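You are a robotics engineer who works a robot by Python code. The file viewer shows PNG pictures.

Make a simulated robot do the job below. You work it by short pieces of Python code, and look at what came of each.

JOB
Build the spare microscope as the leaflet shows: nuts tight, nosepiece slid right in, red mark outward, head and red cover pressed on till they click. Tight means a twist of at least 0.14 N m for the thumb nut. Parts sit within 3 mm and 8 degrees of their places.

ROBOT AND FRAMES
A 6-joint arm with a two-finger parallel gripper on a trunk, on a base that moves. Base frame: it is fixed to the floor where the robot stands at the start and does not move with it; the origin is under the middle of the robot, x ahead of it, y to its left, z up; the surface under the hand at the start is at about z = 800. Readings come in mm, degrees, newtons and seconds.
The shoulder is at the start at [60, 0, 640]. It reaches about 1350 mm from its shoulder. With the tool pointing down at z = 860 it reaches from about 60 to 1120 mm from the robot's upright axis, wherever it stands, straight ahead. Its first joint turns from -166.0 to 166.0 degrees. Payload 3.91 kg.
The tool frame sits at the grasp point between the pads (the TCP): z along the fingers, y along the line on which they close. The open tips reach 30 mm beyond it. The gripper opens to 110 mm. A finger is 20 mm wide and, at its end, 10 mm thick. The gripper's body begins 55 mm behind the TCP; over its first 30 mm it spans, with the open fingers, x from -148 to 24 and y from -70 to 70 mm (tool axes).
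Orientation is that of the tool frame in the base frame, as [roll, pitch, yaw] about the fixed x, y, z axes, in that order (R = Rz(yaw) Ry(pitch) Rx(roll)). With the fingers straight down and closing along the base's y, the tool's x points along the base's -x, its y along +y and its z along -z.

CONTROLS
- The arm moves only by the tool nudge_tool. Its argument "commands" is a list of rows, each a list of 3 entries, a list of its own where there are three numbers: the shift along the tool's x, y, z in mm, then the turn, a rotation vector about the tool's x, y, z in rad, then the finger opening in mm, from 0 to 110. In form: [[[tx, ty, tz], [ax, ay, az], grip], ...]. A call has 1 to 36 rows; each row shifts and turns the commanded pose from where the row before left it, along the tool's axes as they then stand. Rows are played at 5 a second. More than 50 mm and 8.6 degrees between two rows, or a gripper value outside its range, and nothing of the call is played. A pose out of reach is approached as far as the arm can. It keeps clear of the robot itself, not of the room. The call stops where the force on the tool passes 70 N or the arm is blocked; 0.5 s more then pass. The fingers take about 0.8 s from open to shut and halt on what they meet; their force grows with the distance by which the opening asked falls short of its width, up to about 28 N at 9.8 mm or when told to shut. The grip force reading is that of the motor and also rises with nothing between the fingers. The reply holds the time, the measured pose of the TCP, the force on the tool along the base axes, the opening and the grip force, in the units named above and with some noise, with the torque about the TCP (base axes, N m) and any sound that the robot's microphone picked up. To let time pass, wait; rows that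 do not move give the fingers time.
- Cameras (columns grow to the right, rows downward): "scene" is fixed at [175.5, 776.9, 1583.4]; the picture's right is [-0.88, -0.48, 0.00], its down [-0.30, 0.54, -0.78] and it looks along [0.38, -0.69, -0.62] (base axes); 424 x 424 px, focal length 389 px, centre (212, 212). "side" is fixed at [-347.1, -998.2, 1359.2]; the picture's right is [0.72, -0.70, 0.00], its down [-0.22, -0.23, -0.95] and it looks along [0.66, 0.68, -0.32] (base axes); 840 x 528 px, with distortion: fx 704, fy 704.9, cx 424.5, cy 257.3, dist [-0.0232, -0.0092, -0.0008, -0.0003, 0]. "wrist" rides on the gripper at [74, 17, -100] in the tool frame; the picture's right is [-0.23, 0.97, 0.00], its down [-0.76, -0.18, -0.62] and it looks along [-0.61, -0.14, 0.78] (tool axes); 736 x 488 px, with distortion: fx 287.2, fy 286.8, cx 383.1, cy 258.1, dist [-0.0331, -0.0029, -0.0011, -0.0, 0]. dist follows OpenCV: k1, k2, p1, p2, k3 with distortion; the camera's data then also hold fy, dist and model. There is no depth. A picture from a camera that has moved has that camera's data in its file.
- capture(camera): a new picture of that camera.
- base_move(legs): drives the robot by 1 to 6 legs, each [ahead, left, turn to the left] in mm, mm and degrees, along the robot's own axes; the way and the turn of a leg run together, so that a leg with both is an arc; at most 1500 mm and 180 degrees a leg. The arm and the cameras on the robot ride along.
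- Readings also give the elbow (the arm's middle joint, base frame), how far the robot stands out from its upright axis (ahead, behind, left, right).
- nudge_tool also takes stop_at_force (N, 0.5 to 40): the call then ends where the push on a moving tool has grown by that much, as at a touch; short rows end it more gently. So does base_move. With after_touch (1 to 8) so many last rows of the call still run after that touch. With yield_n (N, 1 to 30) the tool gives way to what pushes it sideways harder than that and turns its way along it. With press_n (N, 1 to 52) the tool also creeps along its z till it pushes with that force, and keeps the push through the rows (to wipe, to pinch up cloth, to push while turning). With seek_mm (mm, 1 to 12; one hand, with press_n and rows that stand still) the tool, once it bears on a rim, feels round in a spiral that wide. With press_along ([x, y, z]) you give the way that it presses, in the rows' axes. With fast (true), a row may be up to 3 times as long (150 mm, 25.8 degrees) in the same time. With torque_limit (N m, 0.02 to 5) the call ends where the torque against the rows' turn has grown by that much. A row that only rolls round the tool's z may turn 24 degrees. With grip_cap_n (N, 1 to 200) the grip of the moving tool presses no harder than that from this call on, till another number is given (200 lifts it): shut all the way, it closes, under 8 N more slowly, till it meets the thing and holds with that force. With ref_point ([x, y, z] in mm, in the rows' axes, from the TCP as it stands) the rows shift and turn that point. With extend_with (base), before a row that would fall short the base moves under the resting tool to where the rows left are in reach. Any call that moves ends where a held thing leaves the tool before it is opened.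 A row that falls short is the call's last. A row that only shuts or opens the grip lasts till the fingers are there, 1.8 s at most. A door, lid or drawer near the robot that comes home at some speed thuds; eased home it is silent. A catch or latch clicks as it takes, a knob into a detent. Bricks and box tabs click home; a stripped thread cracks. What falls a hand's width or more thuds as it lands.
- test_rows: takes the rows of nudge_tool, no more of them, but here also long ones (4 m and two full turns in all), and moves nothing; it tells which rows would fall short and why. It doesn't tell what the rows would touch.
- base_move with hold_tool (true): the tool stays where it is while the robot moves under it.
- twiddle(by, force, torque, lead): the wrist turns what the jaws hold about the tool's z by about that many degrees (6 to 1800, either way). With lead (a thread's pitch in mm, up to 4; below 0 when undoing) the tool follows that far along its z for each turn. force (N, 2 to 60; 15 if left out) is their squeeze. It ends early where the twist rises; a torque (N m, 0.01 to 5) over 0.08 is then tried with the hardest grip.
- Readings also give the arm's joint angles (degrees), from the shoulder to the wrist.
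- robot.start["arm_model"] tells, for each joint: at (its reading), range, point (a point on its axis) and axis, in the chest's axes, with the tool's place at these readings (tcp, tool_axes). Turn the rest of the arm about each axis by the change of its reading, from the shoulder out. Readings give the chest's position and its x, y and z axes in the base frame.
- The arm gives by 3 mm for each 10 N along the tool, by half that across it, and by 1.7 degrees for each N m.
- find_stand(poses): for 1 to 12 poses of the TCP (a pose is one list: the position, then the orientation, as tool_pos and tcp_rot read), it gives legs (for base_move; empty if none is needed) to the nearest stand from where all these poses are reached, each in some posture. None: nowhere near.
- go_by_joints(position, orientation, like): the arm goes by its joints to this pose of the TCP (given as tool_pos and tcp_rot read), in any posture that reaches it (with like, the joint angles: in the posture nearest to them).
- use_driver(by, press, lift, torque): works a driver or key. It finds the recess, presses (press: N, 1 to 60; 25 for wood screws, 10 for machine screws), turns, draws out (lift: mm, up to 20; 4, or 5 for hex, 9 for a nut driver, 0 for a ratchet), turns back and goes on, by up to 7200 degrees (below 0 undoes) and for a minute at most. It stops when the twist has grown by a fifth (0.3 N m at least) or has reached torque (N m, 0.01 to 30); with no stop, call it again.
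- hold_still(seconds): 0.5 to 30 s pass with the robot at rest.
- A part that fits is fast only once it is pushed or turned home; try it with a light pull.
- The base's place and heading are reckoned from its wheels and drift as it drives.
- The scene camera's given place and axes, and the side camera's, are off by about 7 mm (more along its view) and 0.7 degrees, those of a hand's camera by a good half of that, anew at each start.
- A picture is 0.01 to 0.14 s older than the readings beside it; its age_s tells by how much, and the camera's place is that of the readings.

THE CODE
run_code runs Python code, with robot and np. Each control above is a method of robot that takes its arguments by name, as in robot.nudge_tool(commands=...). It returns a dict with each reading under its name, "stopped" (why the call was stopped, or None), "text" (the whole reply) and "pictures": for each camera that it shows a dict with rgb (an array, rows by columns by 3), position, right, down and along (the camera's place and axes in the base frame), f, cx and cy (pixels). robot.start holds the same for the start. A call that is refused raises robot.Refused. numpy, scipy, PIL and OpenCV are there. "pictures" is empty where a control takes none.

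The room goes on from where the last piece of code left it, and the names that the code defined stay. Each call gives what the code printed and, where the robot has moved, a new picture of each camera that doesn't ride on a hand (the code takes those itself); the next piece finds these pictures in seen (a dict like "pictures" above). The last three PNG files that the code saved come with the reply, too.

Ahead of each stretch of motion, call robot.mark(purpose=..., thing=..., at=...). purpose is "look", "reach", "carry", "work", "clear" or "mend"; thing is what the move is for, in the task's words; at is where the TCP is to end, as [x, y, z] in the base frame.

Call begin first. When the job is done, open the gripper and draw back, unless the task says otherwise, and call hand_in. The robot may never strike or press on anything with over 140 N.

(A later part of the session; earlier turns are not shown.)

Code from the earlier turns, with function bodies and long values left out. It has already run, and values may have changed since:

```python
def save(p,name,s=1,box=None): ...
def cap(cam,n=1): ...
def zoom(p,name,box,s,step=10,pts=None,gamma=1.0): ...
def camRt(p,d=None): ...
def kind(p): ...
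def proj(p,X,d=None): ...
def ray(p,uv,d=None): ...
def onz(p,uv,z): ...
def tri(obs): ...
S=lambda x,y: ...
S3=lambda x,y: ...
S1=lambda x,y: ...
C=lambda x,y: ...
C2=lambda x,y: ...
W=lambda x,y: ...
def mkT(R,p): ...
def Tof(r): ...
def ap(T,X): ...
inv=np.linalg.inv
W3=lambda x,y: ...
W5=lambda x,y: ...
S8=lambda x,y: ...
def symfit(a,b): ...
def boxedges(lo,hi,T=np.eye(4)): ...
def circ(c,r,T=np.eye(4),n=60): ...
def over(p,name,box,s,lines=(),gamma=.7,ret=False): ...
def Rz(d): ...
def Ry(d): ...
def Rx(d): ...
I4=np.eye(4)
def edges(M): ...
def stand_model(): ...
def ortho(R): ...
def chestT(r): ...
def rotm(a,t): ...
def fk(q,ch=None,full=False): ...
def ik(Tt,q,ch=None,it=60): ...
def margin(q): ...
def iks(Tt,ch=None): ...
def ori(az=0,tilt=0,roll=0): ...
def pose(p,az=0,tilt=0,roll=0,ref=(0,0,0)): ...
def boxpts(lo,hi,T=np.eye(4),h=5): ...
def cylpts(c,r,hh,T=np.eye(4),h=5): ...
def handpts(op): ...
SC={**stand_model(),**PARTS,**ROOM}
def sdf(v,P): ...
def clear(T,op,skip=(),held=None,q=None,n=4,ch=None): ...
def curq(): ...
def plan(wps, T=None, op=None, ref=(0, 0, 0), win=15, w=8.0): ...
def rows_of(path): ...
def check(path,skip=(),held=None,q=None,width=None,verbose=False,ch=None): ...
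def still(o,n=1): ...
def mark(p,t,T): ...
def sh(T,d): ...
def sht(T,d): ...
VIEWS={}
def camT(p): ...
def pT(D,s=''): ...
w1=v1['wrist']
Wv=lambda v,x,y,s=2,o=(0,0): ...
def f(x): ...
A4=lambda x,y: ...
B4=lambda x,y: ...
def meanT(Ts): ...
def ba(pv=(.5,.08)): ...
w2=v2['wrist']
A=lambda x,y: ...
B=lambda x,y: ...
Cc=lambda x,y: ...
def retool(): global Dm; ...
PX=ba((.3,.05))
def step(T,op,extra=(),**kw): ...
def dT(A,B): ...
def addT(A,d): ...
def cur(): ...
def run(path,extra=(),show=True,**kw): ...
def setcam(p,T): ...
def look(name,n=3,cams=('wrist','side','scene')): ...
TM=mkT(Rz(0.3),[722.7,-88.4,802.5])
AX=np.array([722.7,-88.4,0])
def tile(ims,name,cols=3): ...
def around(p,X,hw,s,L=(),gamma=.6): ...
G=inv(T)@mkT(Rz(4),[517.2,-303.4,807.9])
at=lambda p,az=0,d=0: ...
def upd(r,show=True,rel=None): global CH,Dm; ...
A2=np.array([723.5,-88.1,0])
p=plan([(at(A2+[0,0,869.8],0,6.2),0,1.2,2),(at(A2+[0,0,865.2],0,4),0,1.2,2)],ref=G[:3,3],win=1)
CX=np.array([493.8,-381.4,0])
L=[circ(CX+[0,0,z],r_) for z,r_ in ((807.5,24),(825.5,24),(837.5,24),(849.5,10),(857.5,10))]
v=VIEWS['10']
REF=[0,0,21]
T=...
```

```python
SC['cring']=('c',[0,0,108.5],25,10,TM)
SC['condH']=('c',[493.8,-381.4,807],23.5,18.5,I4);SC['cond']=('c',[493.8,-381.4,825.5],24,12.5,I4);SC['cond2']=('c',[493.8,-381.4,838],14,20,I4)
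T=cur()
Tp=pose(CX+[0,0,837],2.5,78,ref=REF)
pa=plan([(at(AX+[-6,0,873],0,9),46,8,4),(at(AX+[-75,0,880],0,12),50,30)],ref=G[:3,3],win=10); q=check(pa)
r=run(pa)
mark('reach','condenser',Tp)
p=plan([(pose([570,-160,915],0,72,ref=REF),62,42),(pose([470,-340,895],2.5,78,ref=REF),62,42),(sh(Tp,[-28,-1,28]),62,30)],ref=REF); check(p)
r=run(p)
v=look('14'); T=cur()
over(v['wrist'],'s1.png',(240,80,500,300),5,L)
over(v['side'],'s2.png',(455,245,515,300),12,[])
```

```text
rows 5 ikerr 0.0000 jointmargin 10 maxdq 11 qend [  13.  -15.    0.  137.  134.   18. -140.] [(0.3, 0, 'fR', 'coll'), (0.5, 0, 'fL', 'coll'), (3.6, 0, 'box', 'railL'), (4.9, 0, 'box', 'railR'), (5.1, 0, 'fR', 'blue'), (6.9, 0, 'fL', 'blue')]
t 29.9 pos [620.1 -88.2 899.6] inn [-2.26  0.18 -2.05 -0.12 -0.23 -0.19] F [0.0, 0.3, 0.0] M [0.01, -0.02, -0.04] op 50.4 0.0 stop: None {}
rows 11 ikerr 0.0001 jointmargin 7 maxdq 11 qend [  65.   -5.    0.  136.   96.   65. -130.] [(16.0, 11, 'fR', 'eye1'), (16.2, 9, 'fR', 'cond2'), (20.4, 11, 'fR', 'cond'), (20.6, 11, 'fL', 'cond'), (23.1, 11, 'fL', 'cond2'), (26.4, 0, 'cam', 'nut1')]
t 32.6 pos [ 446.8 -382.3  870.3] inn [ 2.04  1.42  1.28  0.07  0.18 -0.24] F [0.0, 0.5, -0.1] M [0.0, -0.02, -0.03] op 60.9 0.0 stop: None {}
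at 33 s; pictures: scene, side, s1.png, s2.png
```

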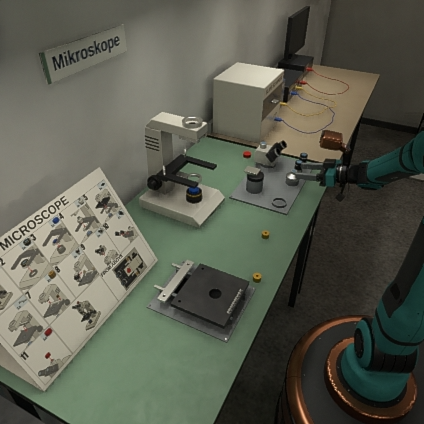

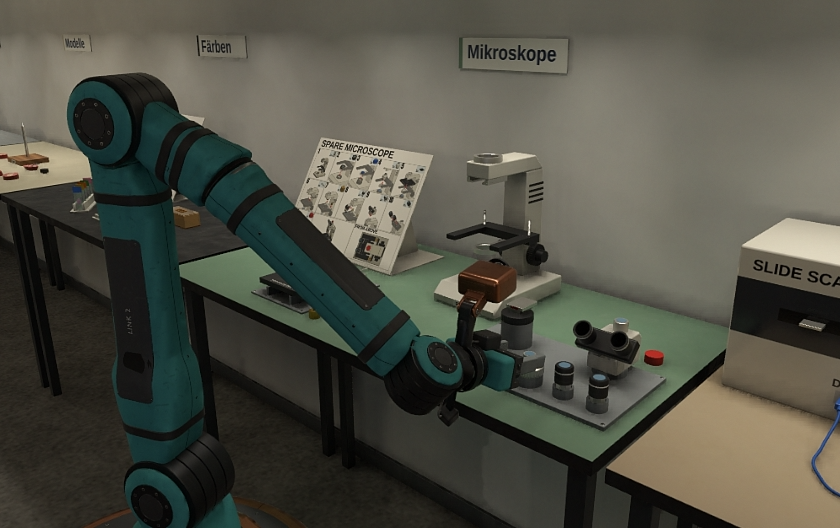

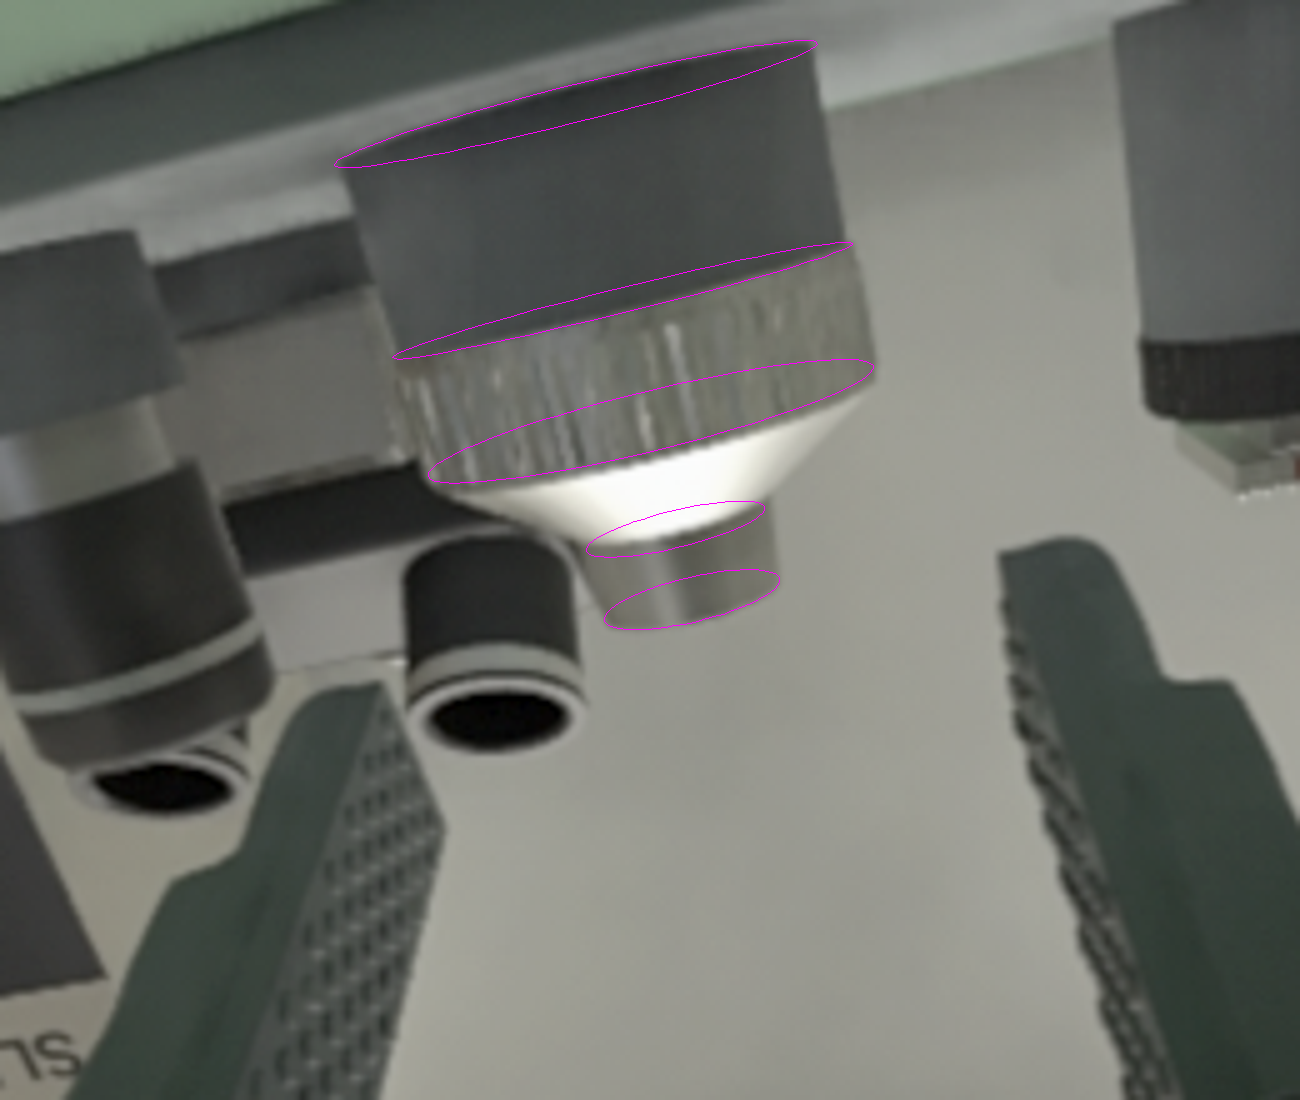

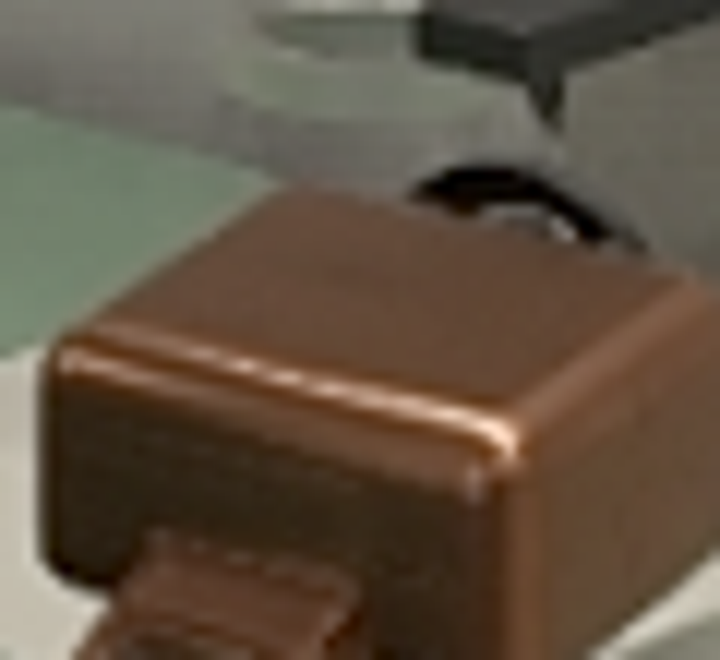

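```python
p=plan([(sh(Tp,[-9,0,4]),62,16),(Tp,61,7)],ref=REF,win=10); check(p)
r=run(p)
r=step(Tp,56,still(0,2))
v=look('15',cams=('wrist',)); T=cur()
over(v['wrist'],'s1.png',(260,120,500,320),5,L)
G=inv(T)@mkT(Rz(2.5),CX+[0,0,825.5]); pT(G)
```

```text
rows 5 ikerr 0.0000 jointmargin 10 maxdq 2 qend [  61.   -2.    0.  137.  100.   63. -134.] [(6.4, 5, 'cam', 'table'), (6.5, 4, 'fR', 'cond'), (6.5, 5, 'fL', 'cond'), (7.1, 5, 'fL', 'condH'), (7.1, 5, 'fR', 'condH'), (8.8, 5, 'fR', 'eye1H')]
t 34.0 pos [ 473.3 -382.6  841.5] inn [-0.01 -0.44  0.15  0.03  0.21  0.26] F [-0.1, -0.5, 0.3] M [0.02, 0.02, 0.0] op 60.9 0.1 stop: None {}
t 34.8 pos [ 473.6 -382.3  841.7] inn [ 0.8  -0.04  0.75 -0.1  -0.12 -0.22] F [-0.1, 0.3, 2.0] M [-0.03, 0.03, 0.02] op 46.9 28.1 stop: None {'mean force': [-0.75, 0.78, 1.39]}
 [11.63  0.08 23.13] [-179.54  -78.04  179.58]
at 35 s; pictures: scene, side, s1.png
```

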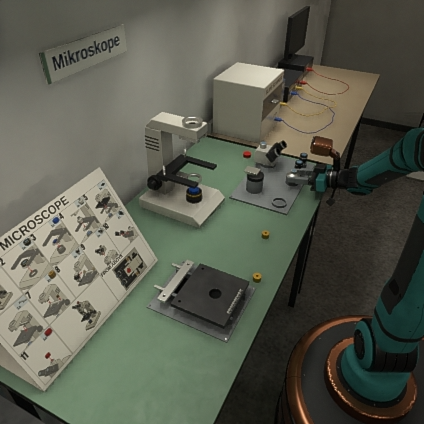

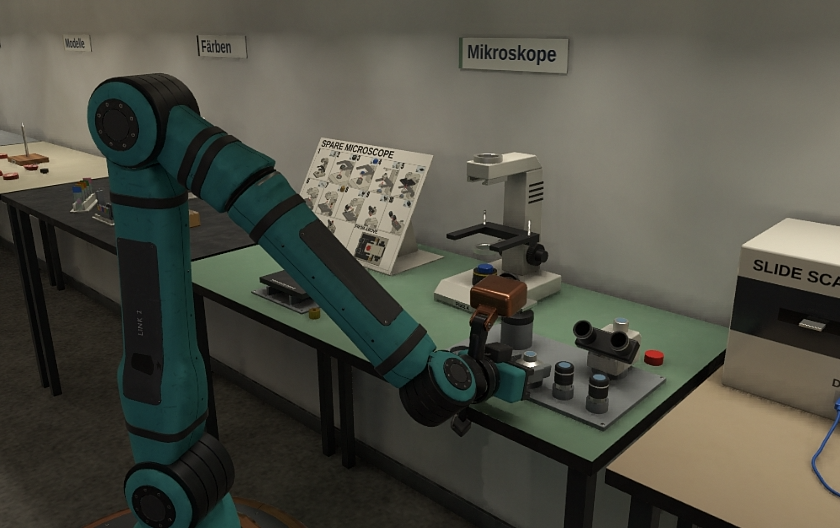

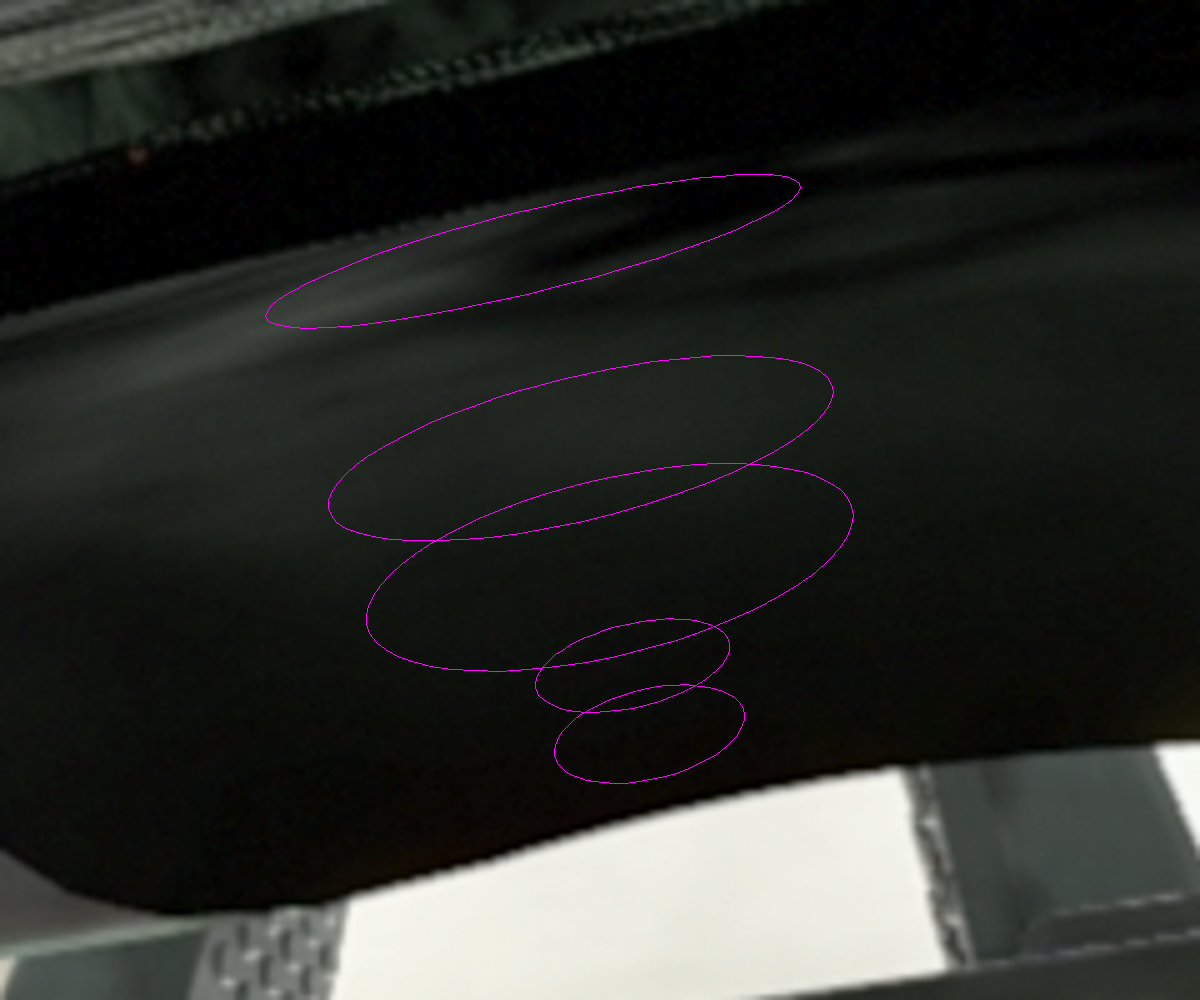

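```python
G[1,3]=0
held=ap(G,np.vstack([cylpts([0,0,0],24,12.5),cylpts([0,0,-18],18,18),cylpts([0,0,12],10,20)])); SC.pop('cond');SC.pop('cond2')
mark('carry','condenser',at(AX+[0,0,921]))
p=plan([(sh(T,[0,0,42]),0,16),(at([505,-290,915],2),0,42),(at([630,-105,946],0),0,42),(at(AX+[-55,0,944]),0,25),(at(AX+[-30,0,944]),0,14)],ref=G[:3,3]); check(p,['tray','condH'],held,width=48)
r=run(p)
v=look('16'); T=cur()
def Lc(T): return [circ([0,0,z],r_,T@G) for z,r_ in ((0,24),(12.5,24),(-16,18))]+[circ(AX+[0,0,z],r_) for z,r_ in ((911,25),(911,18.5),(921,25))]
over(v['wrist'],'s1.png',(260,70,500,300),5,Lc(T),gamma=.6)
over(v['side'],'s2.png',(455,210,515,300),12,[])
```

```text
rows 16 ikerr 0.0001 jointmargin 9 maxdq 9 qend [  12.  -12.    0.  131.  145.   20. -149.] [(5.0, 15, 'held', 'cring'), (5.5, 0, 'held', 'table'), (6.0, 0, 'cam', 'table'), (12.8, 15, 'fL', 'forkL'), (13.1, 14, 'fR', 'forkR'), (14.9, 0, 'fR', 'eye1H')]
t 38.4 pos [672.1 -87.9 960.5] inn [-0.56  0.6   0.55 -0.15  0.11  0.2 ] F [0.7, 0.5, -1.3] M [-0.03, 0.03, 0.03] op 46.9 28.4 stop: None {}
at 38 s; pictures: scene, side, s1.png, s2.png
```

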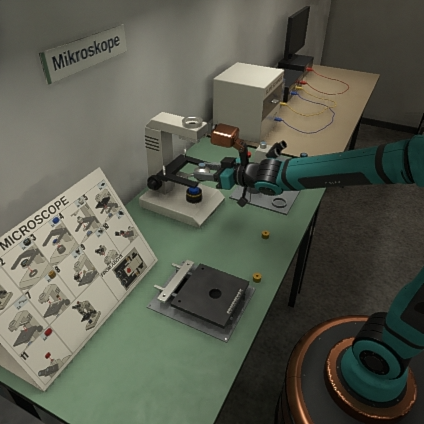

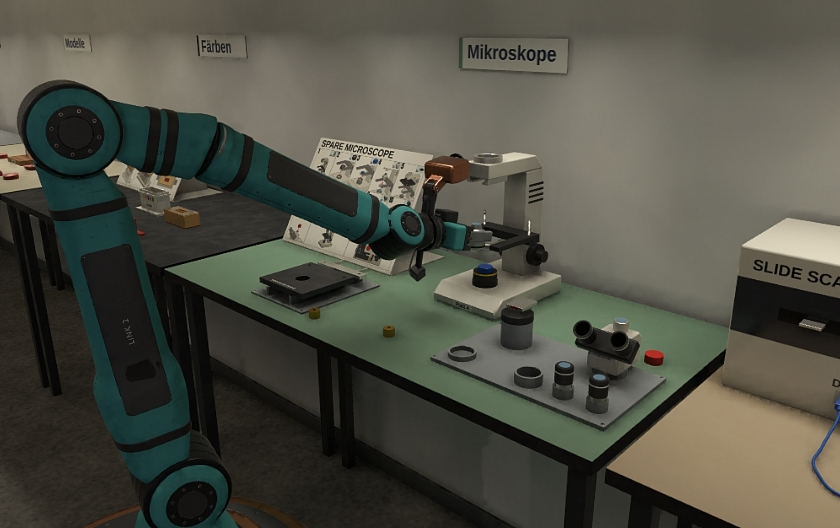

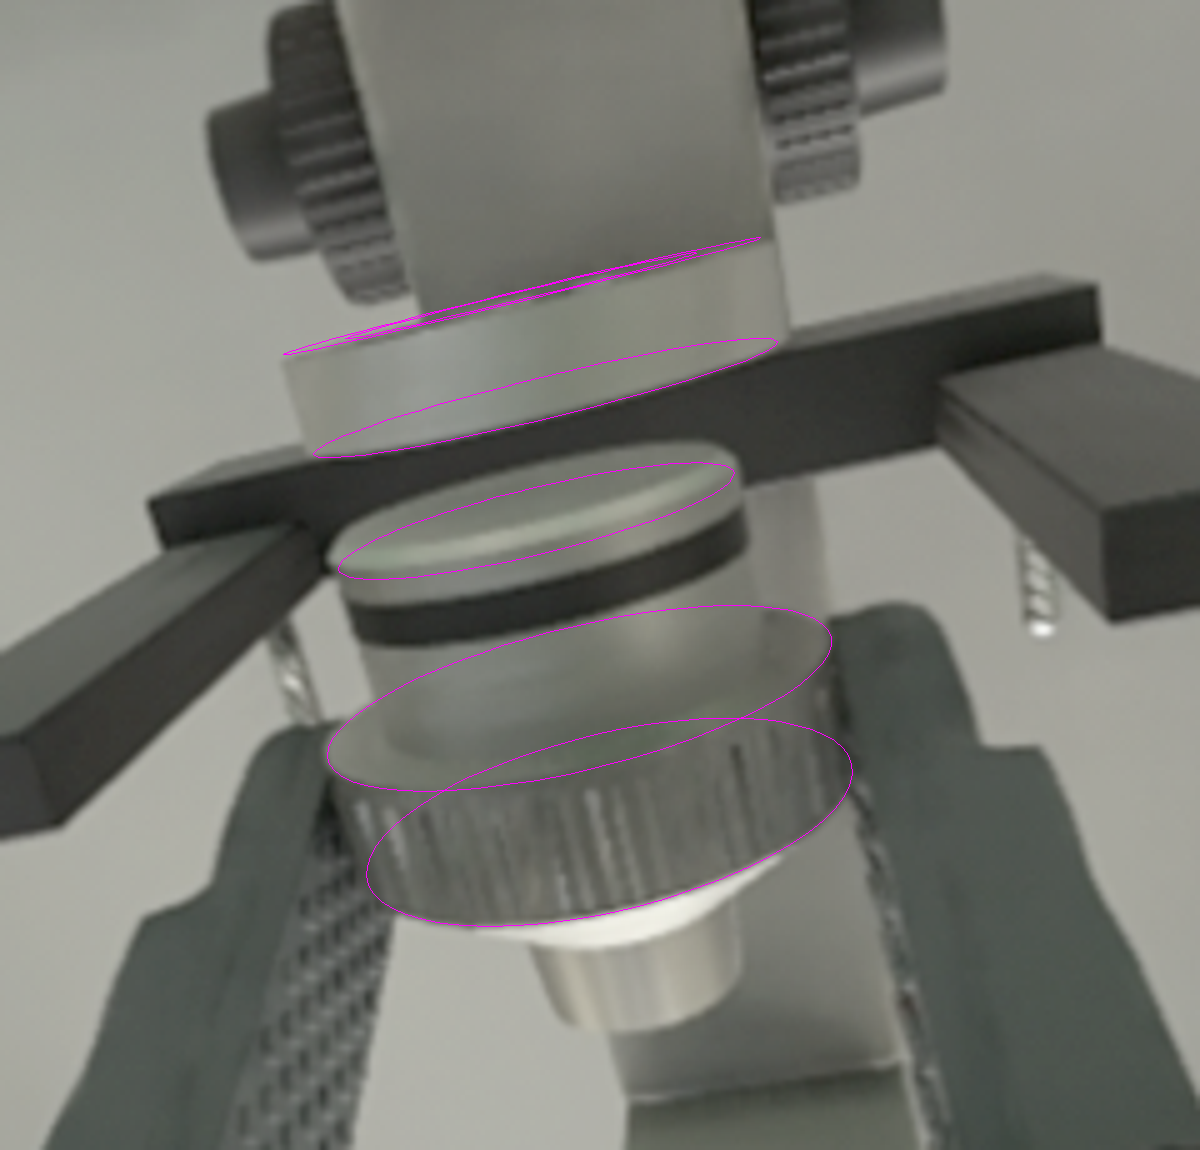

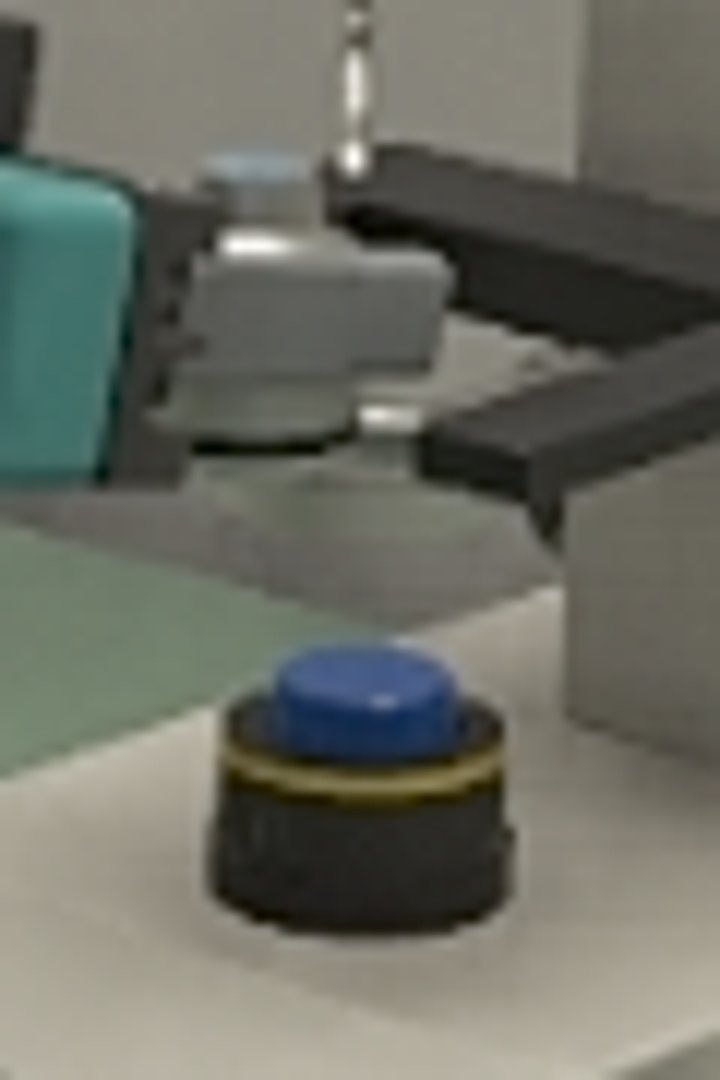

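```python
A2=AX+[.2,.7,0]
p=plan([(at(A2+[-6,0,944]),0,14),(at(A2+[0,0,943]),0,5)],ref=G[:3,3],win=8); check(p,[],held,width=48)
r=run(p)
p=plan([(at(A2+[0,0,940]),0,3),(at(A2+[0,0,919]),0,4)],win=3)
r=run(p,stop_at_force=5); pT(cur()@G)
v=look('17'); T=cur()
over(v['wrist'],'s1.png',(260,70,500,300),5,Lc(T),gamma=.6)
```

```text
rows 4 ikerr 0.0001 jointmargin 16 maxdq 1 qend [  11.   -9.    0.  129.  147.   21. -151.] [(4.0, 4, 'held', 'cring'), (4.1, 4, 'held', 'carm'), (10.4, 4, 'fL', 'forkL'), (11.2, 4, 'box', 'arm'), (11.5, 4, 'box', 'railL'), (11.9, 4, 'fR', 'forkR')]
t 39.7 pos [702.4 -87.5 958.7] inn [-0.55  0.24 -0.82  0.08 -0.18  0.18] F [0.6, -0.7, -0.7] M [0.02, -0.01, 0.01] op 46.9 28.2 stop: None {}
t 41.9 pos [702.  -87.2 936.5] inn None F [1.1, -0.2, 2.1] M [-0.04, 0.03, 0.0] op 46.9 29.1 stop: stopped in row 7: the force on the tool changed by as much as was asked; the commanded pose now lies on the row's line, as far along as the tool got {}
 [722.29 -87.35 920.37] [-0.01 -0.21 -0.38]
at 42 s; pictures: scene, side, s1.png
```

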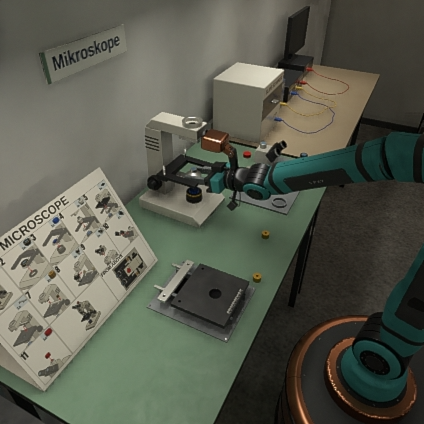

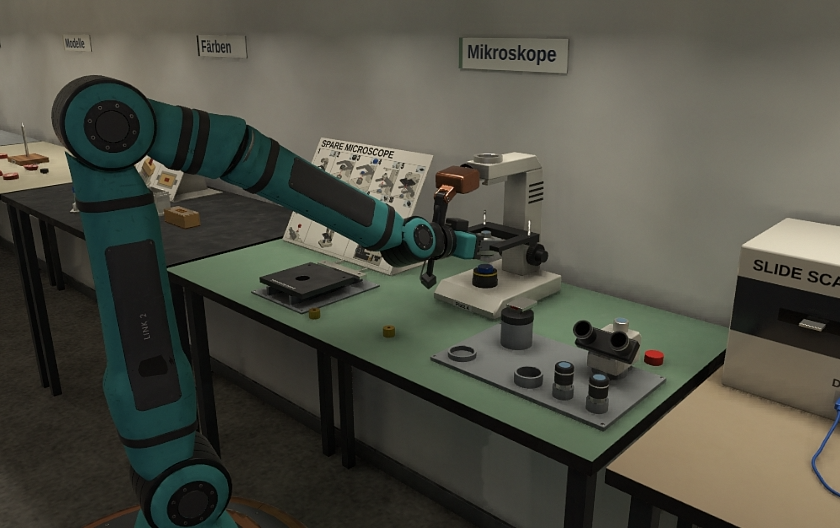

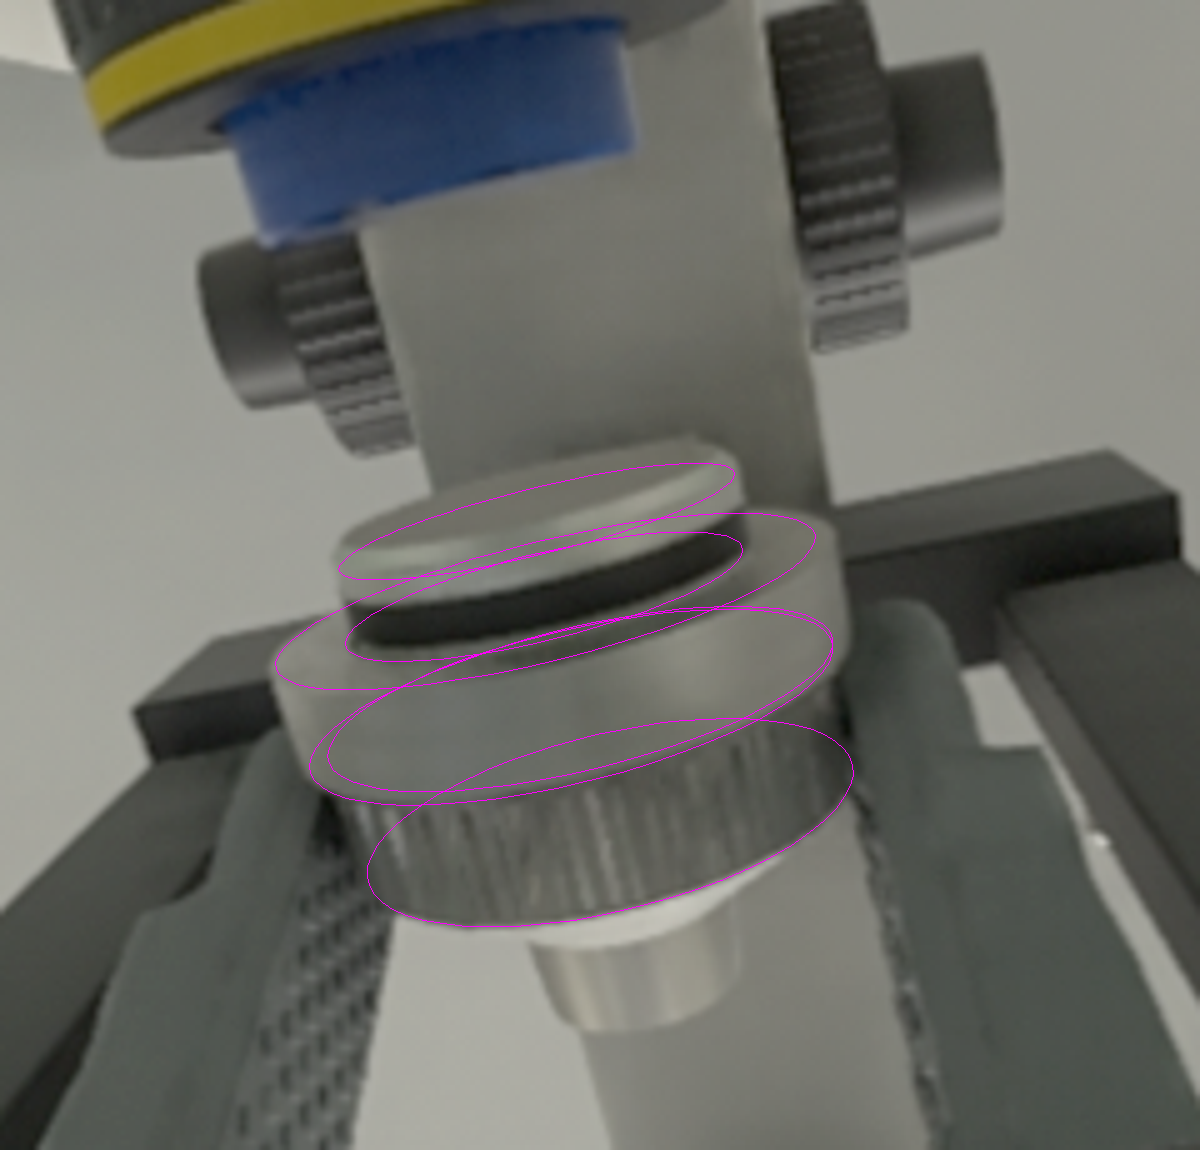

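```python
SC['cond']=('c',[0,0,118.3],24,12.5,TM);SC['cond2']=('c',[0,0,130],11,20.5,TM);SC['cond3']=('c',[0,0,130],18,5,TM)
TS=mkT(Rz(2.75),[475.5,220,801.5])
SC.update({'rack':('b',[-75,-89,0],[147,89,2],TS),'rail1':('b',[-58,-35,0],[130,-29,24],TS),'rail2':('b',[-58,45,0],[130,51,24],TS),'stage':('b',[-60,-74,24],[80,74,34],TS),'bar':('b',[100,-72,24],[122,72,31],TS)})
SC['nut1']=('c',[464.7,-74.4,801.5],11,14,I4);SC['nut2']=('c',[416.4,97.2,801.5],11,14,I4)
keep=dict(SC)
def chb(x,y): return mkT(np.eye(3),[64+x,y,636.5])
Tsp=pose(ap(TS,[-60+17,5,29]),2.75,90,-90,ref=[0,0,30]); print(clear(Tsp,18,['stage'],n=6))
Tsq=pose(ap(TM,[-60+17,5,146]),.3,90,-90,ref=[0,0,30]); print(clear(Tsq,18,['stage'],n=6))
for b in ((-200,0),(-110,-110),(-130,-60)):
    ch=chb(*b); print(b)
    for n,T in (('stagepre',sht(Tsp,[0,0,-35])),('stagep',Tsp),('stageq',Tsq),('barp',pose([583,284,835],-87,30,180,[0,0,24])),('barq',pose([789,-148,962],90,30,180,[0,0,24])),('head',pose([730,-88,1200])),('nutp',pose([465,-74,815],30,45,180,[0,0,24])),('nutp2',pose([416,97,815],-30,45,180,[0,0,24]))):
        print('  ',n,[q.round(0) for q in iks(T,ch)])
SC['stage']=('b',[-60,-74,141.5],[80,74,151.5],TM); SC['bar']=('b',[55,-72,151.5],[77,72,157.5],TM)
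ch=chb(-110,-110)
for sy in (-60,60):
  for roll,th in ((180,35),(180,45),(180,52),(0,55),(0,62)):
    s=''
    for az in np.arange(-10,161,10)*(-np.sign(sy)):
        T=pose(ap(TM,[66,sy,173]),az,th,roll,[0,0,22]); qq=iks(T,ch); c=clear(T,30,['studL','studR','bar','stage'],n=1,q=qq[0] if qq else None,ch=ch)
        c2=[x for x in clear(T,30,n=20) if x[2]=='stage' and x[1] not in('fL','fR')]; c=sorted(c+c2)
        s+=' %d:%d%s'%(az,c[0][0] if c else 50,'' if qq and abs(qq[0][5])<112 else '!')
    print(sy,roll,th,s)
SC.update(keep)
```

```text
[(-0.4, 'box', 'table'), (2.1, 'body', 'table'), (4.5, 'fL', 'table'), (5.0, 'fL', 'rack'), (11.8, 'motor', 'table'), (24.0, 'fL', 'rail1')]
[(19.0, 'fL', 'cond'), (19.9, 'fL', 'cring'), (25.0, 'fL', 'cond3'), (30.8, 'fR', 'cond'), (32.0, 'fL', 'cond2'), (32.0, 'fL', 'forkL')]
(-200, 0)
   stagepre [array([ -35.,   -5.,    0.,  147., -141.,   58.,   67.]), array([ -35.,   -5.,    0.,  147.,   39.,  -58., -113.])]
   stagep [array([ -32.,   -2.,    0.,  144., -144.,   57.,   69.]), array([ -32.,   -2.,    0.,  144.,   36.,  -57., -111.])]
   stageq [array([  8.,   7.,   0., 118., 165.,  36., 102.]), array([  8.,   7.,   0., 118., -15., -36., -78.])]
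   barp [array([-29.,  24.,   0.,  84., -27.,  86., -59.]), array([-29.,  24.,   0.,  84., 153., -87., 121.])]
   barq [array([ 16.,  41.,   0.,  43.,  30., 103.,  79.]), array([  16.,   41.,    0.,   43., -150., -103., -101.])]
   head []
   nutp [array([ 19.,  -4.,   0., 127.,  57.,  39.,  91.]), array([  19.,   -4.,    0.,  127., -123.,  -39.,  -89.])]
   nutp2 [array([-23.,  -8.,   0., 130., -57.,  43., -88.]), array([-23.,  -8.,   0., 130., 123., -43.,  92.])]
(-110, -110)
   stagepre [array([ -57.,   -4.,    0.,  145., -120.,   68.,   58.]), array([ -57.,   -4.,    0.,  145.,   60.,  -68., -122.])]
   stagep [array([ -53.,   -2.,    0.,  143., -123.,   66.,   59.]), array([ -53.,   -2.,    0.,  143.,   57.,  -66., -121.])]
   stageq [array([  -3.,   -2.,    0.,  128., -176.,   36.,   86.]), array([ -3.,  -2.,   0., 128.,   4., -36., -94.])]
   barp [array([-39.,  23.,   0.,  86., -24.,  90., -50.]), array([-39.,  23.,   0.,  86., 156., -90., 130.])]
   barq [array([10., 26.,  0., 68., 29., 92., 79.]), array([  10.,   26.,    0.,   68., -151.,  -92., -101.])]
   head [array([ -2.,  25.,   0.,  44.,   0., 112.,   2.]), array([  -2.,   25.,    0.,   44., -180., -112., -178.])]
   nutp [array([  7., -16.,   0., 137.,  54.,  32., 103.]), array([   7.,  -16.,    0.,  137., -126.,  -32.,  -77.])]
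   nutp2 [array([-42., -10.,   0., 132., -54.,  55., -77.]), array([-42., -10.,   0., 132., 126., -55., 103.])]
(-130, -60)
   stagepre [array([ -49.,   -6.,    0.,  148., -126.,   65.,   60.]), array([ -49.,   -6.,    0.,  148.,   54.,  -65., -120.])]
   stagep [array([ -46.,   -4.,    0.,  146., -130.,   63.,   62.]), array([ -46.,   -4.,    0.,  146.,   50.,  -63., -118.])]
   stageq [array([  3.,  -0.,   0., 126., 175.,  36.,  94.]), array([  3.,  -0.,   0., 126.,  -5., -36., -86.])]
   barp [array([-35.,  22.,   0.,  88., -25.,  88., -53.]), array([-35.,  22.,   0.,  88., 155., -88., 127.])]
   barq [array([13., 30.,  0., 62., 29., 95., 78.]), array([  13.,   30.,    0.,   62., -151.,  -95., -102.])]
   head [array([  2.,  28.,   0.,  38.,   0., 114.,  -2.]), array([   2.,   28.,    0.,   38., -180., -114.,  178.])]
   nutp [array([ 14., -13.,   0., 135.,  56.,  36.,  96.]), array([  14.,  -13.,    0.,  135., -124.,  -36.,  -84.])]
   nutp2 [array([-35., -11.,   0., 133., -55.,  51., -81.]), array([-35., -11.,   0., 133., 125., -51.,  99.])]
-60 180 35  -10:-14 0:-14 10:-14 20:-9 30:-4 40:3 50:12 60:18 70:18 80:18 90:18 100:14 110:11 120:10! 130:12! 140:-1! 150:-16! 160:-25!
-60 180 45  -10:-13 0:-10 10:-10 20:-5 30:3 40:14 50:18 60:18 70:18 80:18 90:18 100:14 110:11 120:10! 130:4! 140:-15! 150:-32! 160:-45!
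-60 180 52  -10:-9 0:-5 10:-5 20:-1 30:11 40:18 50:18 60:18 70:18 80:18 90:18 100:14 110:11! 120:10! 130:-6! 140:-29! 150:-48! 160:-62!
-60 0 55  -10:-10 0:-4 10:-4 20:1 30:7 40:7 50:8 60:11 70:16 80:18 90:18 100:14 110:11! 120:10! 130:-10! 140:-34! 150:-54! 160:-69!
-60 0 62  -10:-5 0:3 10:4 20:6 30:6 40:10 50:16 60:18 70:18 80:18 90:18 100:15 110:12! 120:9! 130:-19! 140:-45! 150:-66! 160:-82!
60 180 35  10:-14 0:-14 -10:-14 -20:-9 -30:-3 -40:4 -50:13 -60:18 -70:18 -80:18 -90:13 -100:13 -110:10 -120:10! -130:11! -140:-4! -150:-16! -160:-25!
60 180 45  10:-12 0:-10 -10:-10 -20:-5 -30:4 -40:14 -50:18 -60:18 -70:18 -80:10 -90:8 -100:4 -110:6! -120:10! -130:-9! -140:-28! -150:-43! -160:-54!
60 180 52  10:-10 0:-5 -10:-5 -20:0 -30:11 -40:18 -50:18 -60:18 -70:18 -80:7 -90:8 -100:-4 -110:-1! -120:3! -130:-21! -140:-42! -150:-59! -160:-71!
60 0 55  10:-6 0:-4 -10:-3 -20:2 -30:10 -40:12 -50:15 -60:18 -70:18 -80:18 -90:2 -100:-15 -110:-12! -120:0! -130:-26! -140:-48! -150:-66! -160:-78!
60 0 62  10:-5 0:4 -10:8 -20:13 -30:17 -40:18 -50:18 -60:18 -70:18 -80:18 -90:-12 -100:-40 -110:-34! -120:-10! -130:-36! -140:-60! -150:-78! -160:-92!
at 42 s; pictures: none, as the robot has not moved
```

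```python
T=cur(); Tb=sh(T,[-75,0,25])
mark('clear','condenser',Tb)
pa=[(T,0),(T,58)]+plan([(sh(T,[-12,0,8]),58,14),(sh(T,[-55,0,20]),58,30),(Tb,40,30)],op=58,win=10)[1:]; q=check(pa,width=48)
r=run(pa)
Tpre=sh(Tsp,[-60,0,75])
ch=chb(-110,-110); qa=curq(); qb=iks(Tpre,ch)[1]; print(qb)
for s in np.linspace(0,1,11):
    q=qa+(qb-qa)*s; Tt=fk(q,ch); print(Tt[:3,3].round(0),clear(Tt,40,q=q,ch=ch,n=2))
v=look('18'); save(v['wrist'],'w.png',2)
```

```text
rows 6 ikerr 0.0000 jointmargin 12 maxdq 4 qend [  13.  -17.    0.  135.  141.   20. -146.] [(-1.1, 0, 'fR', 'cond'), (-0.4, 0, 'fR', 'cring'), (0.4, 0, 'fL', 'cring'), (1.1, 0, 'fL', 'cond'), (3.3, 1, 'fL', 'forkL'), (4.9, 0, 'fR', 'cond3')]
t 43.8 pos [627.5 -87.8 963. ] inn [ 0.67 -0.82  2.08  0.04 -0.02  0.08] F [0.0, -0.6, -0.1] M [-0.01, 0.03, 0.01] op 40.1 0.2 stop: None {}
[ -59.97  -11.61    0.    142.32   67.33  -65.66 -134.35]
[ 518. -197.  963.] []
[ 517. -139.  921.] []
[508. -88. 886.] [(48.5, 'cam', 'table'), (54.1, 'fL', 'table')]
[493. -45. 859.] [(21.5, 'fL', 'table'), (37.0, 'cam', 'table')]
[477.  -8. 841.] [(-0.7, 'fL', 'table'), (24.5, 'fR', 'table')]
[461.  26. 832.] [(-11.9, 'fL', 'table'), (14.0, 'body', 'table')]
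[445.  60. 833.] [(-12.0, 'fL', 'table'), (3.9, 'fL', 'nut2')]
[428.  95. 842.] [(-5.1, 'fL', 'nut2'), (-2.1, 'fL', 'table')]
[407. 135. 858.] [(-2.9, 'fL', 'stage'), (15.3, 'fL', 'rack')]
[380. 177. 880.] [(16.1, 'fL', 'stage'), (24.9, 'fL', 'rail1')]
[342. 221. 906.] [(58.7, 'fL', 'stage'), (70.9, 'fL', 'table')]
at 44 s; pictures: scene, side, w.png
```

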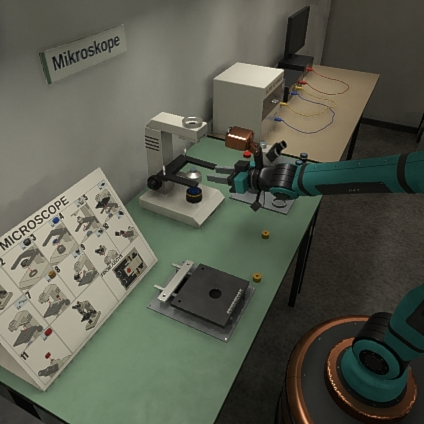

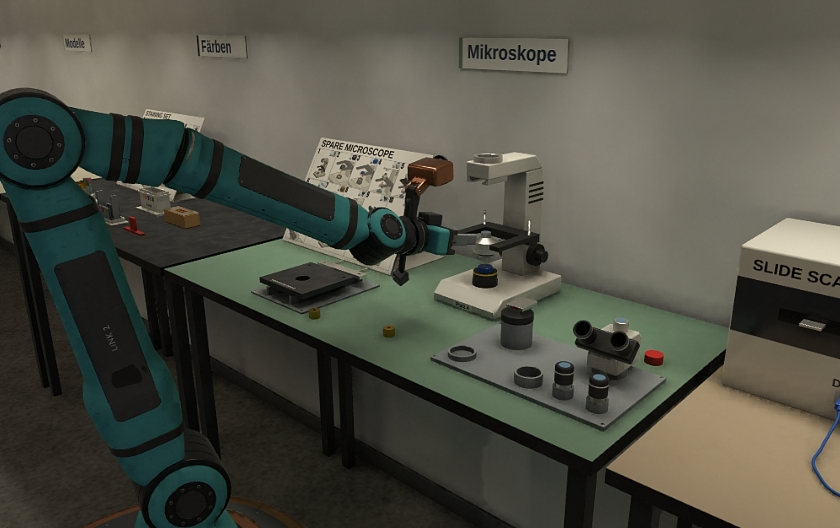

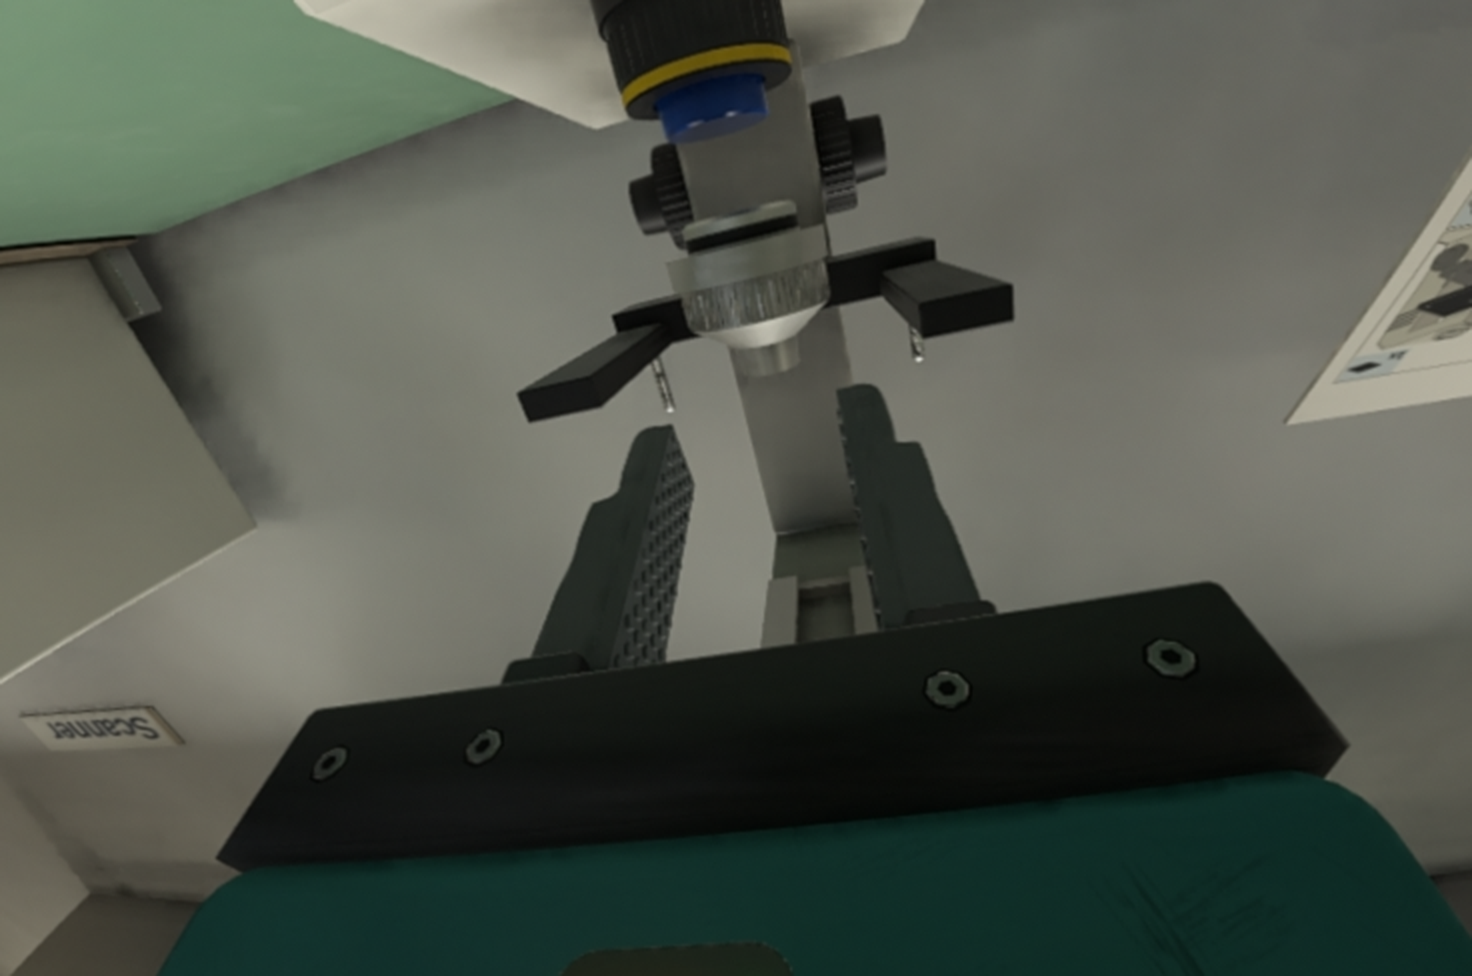

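```python
w=v['wrist']
zoom(w,'s1.png',(250,100,520,220),6,pts=proj(w,np.array([PX[k] for k in('studLt','studRt','forkLo','forkRo')]))-.5,gamma=.6)
zoom(VIEWS['5']['wrist'],'s2.png',(330,250,530,300),8,pts=proj(VIEWS['5']['wrist'],np.array([PX[k] for k in('studLt','studRt','forkLo','forkRo')]))-.5,gamma=.6)
zoom(VIEWS['16']['wrist'],'s3.png',(200,130,580,270),4.5,pts=proj(VIEWS['16']['wrist'],np.array([PX[k] for k in('studLt','studRt','forkLo','forkRo')]))-.5,gamma=.6)
```

```text
at 44 s; pictures: s1.png, s2.png, s3.png
```

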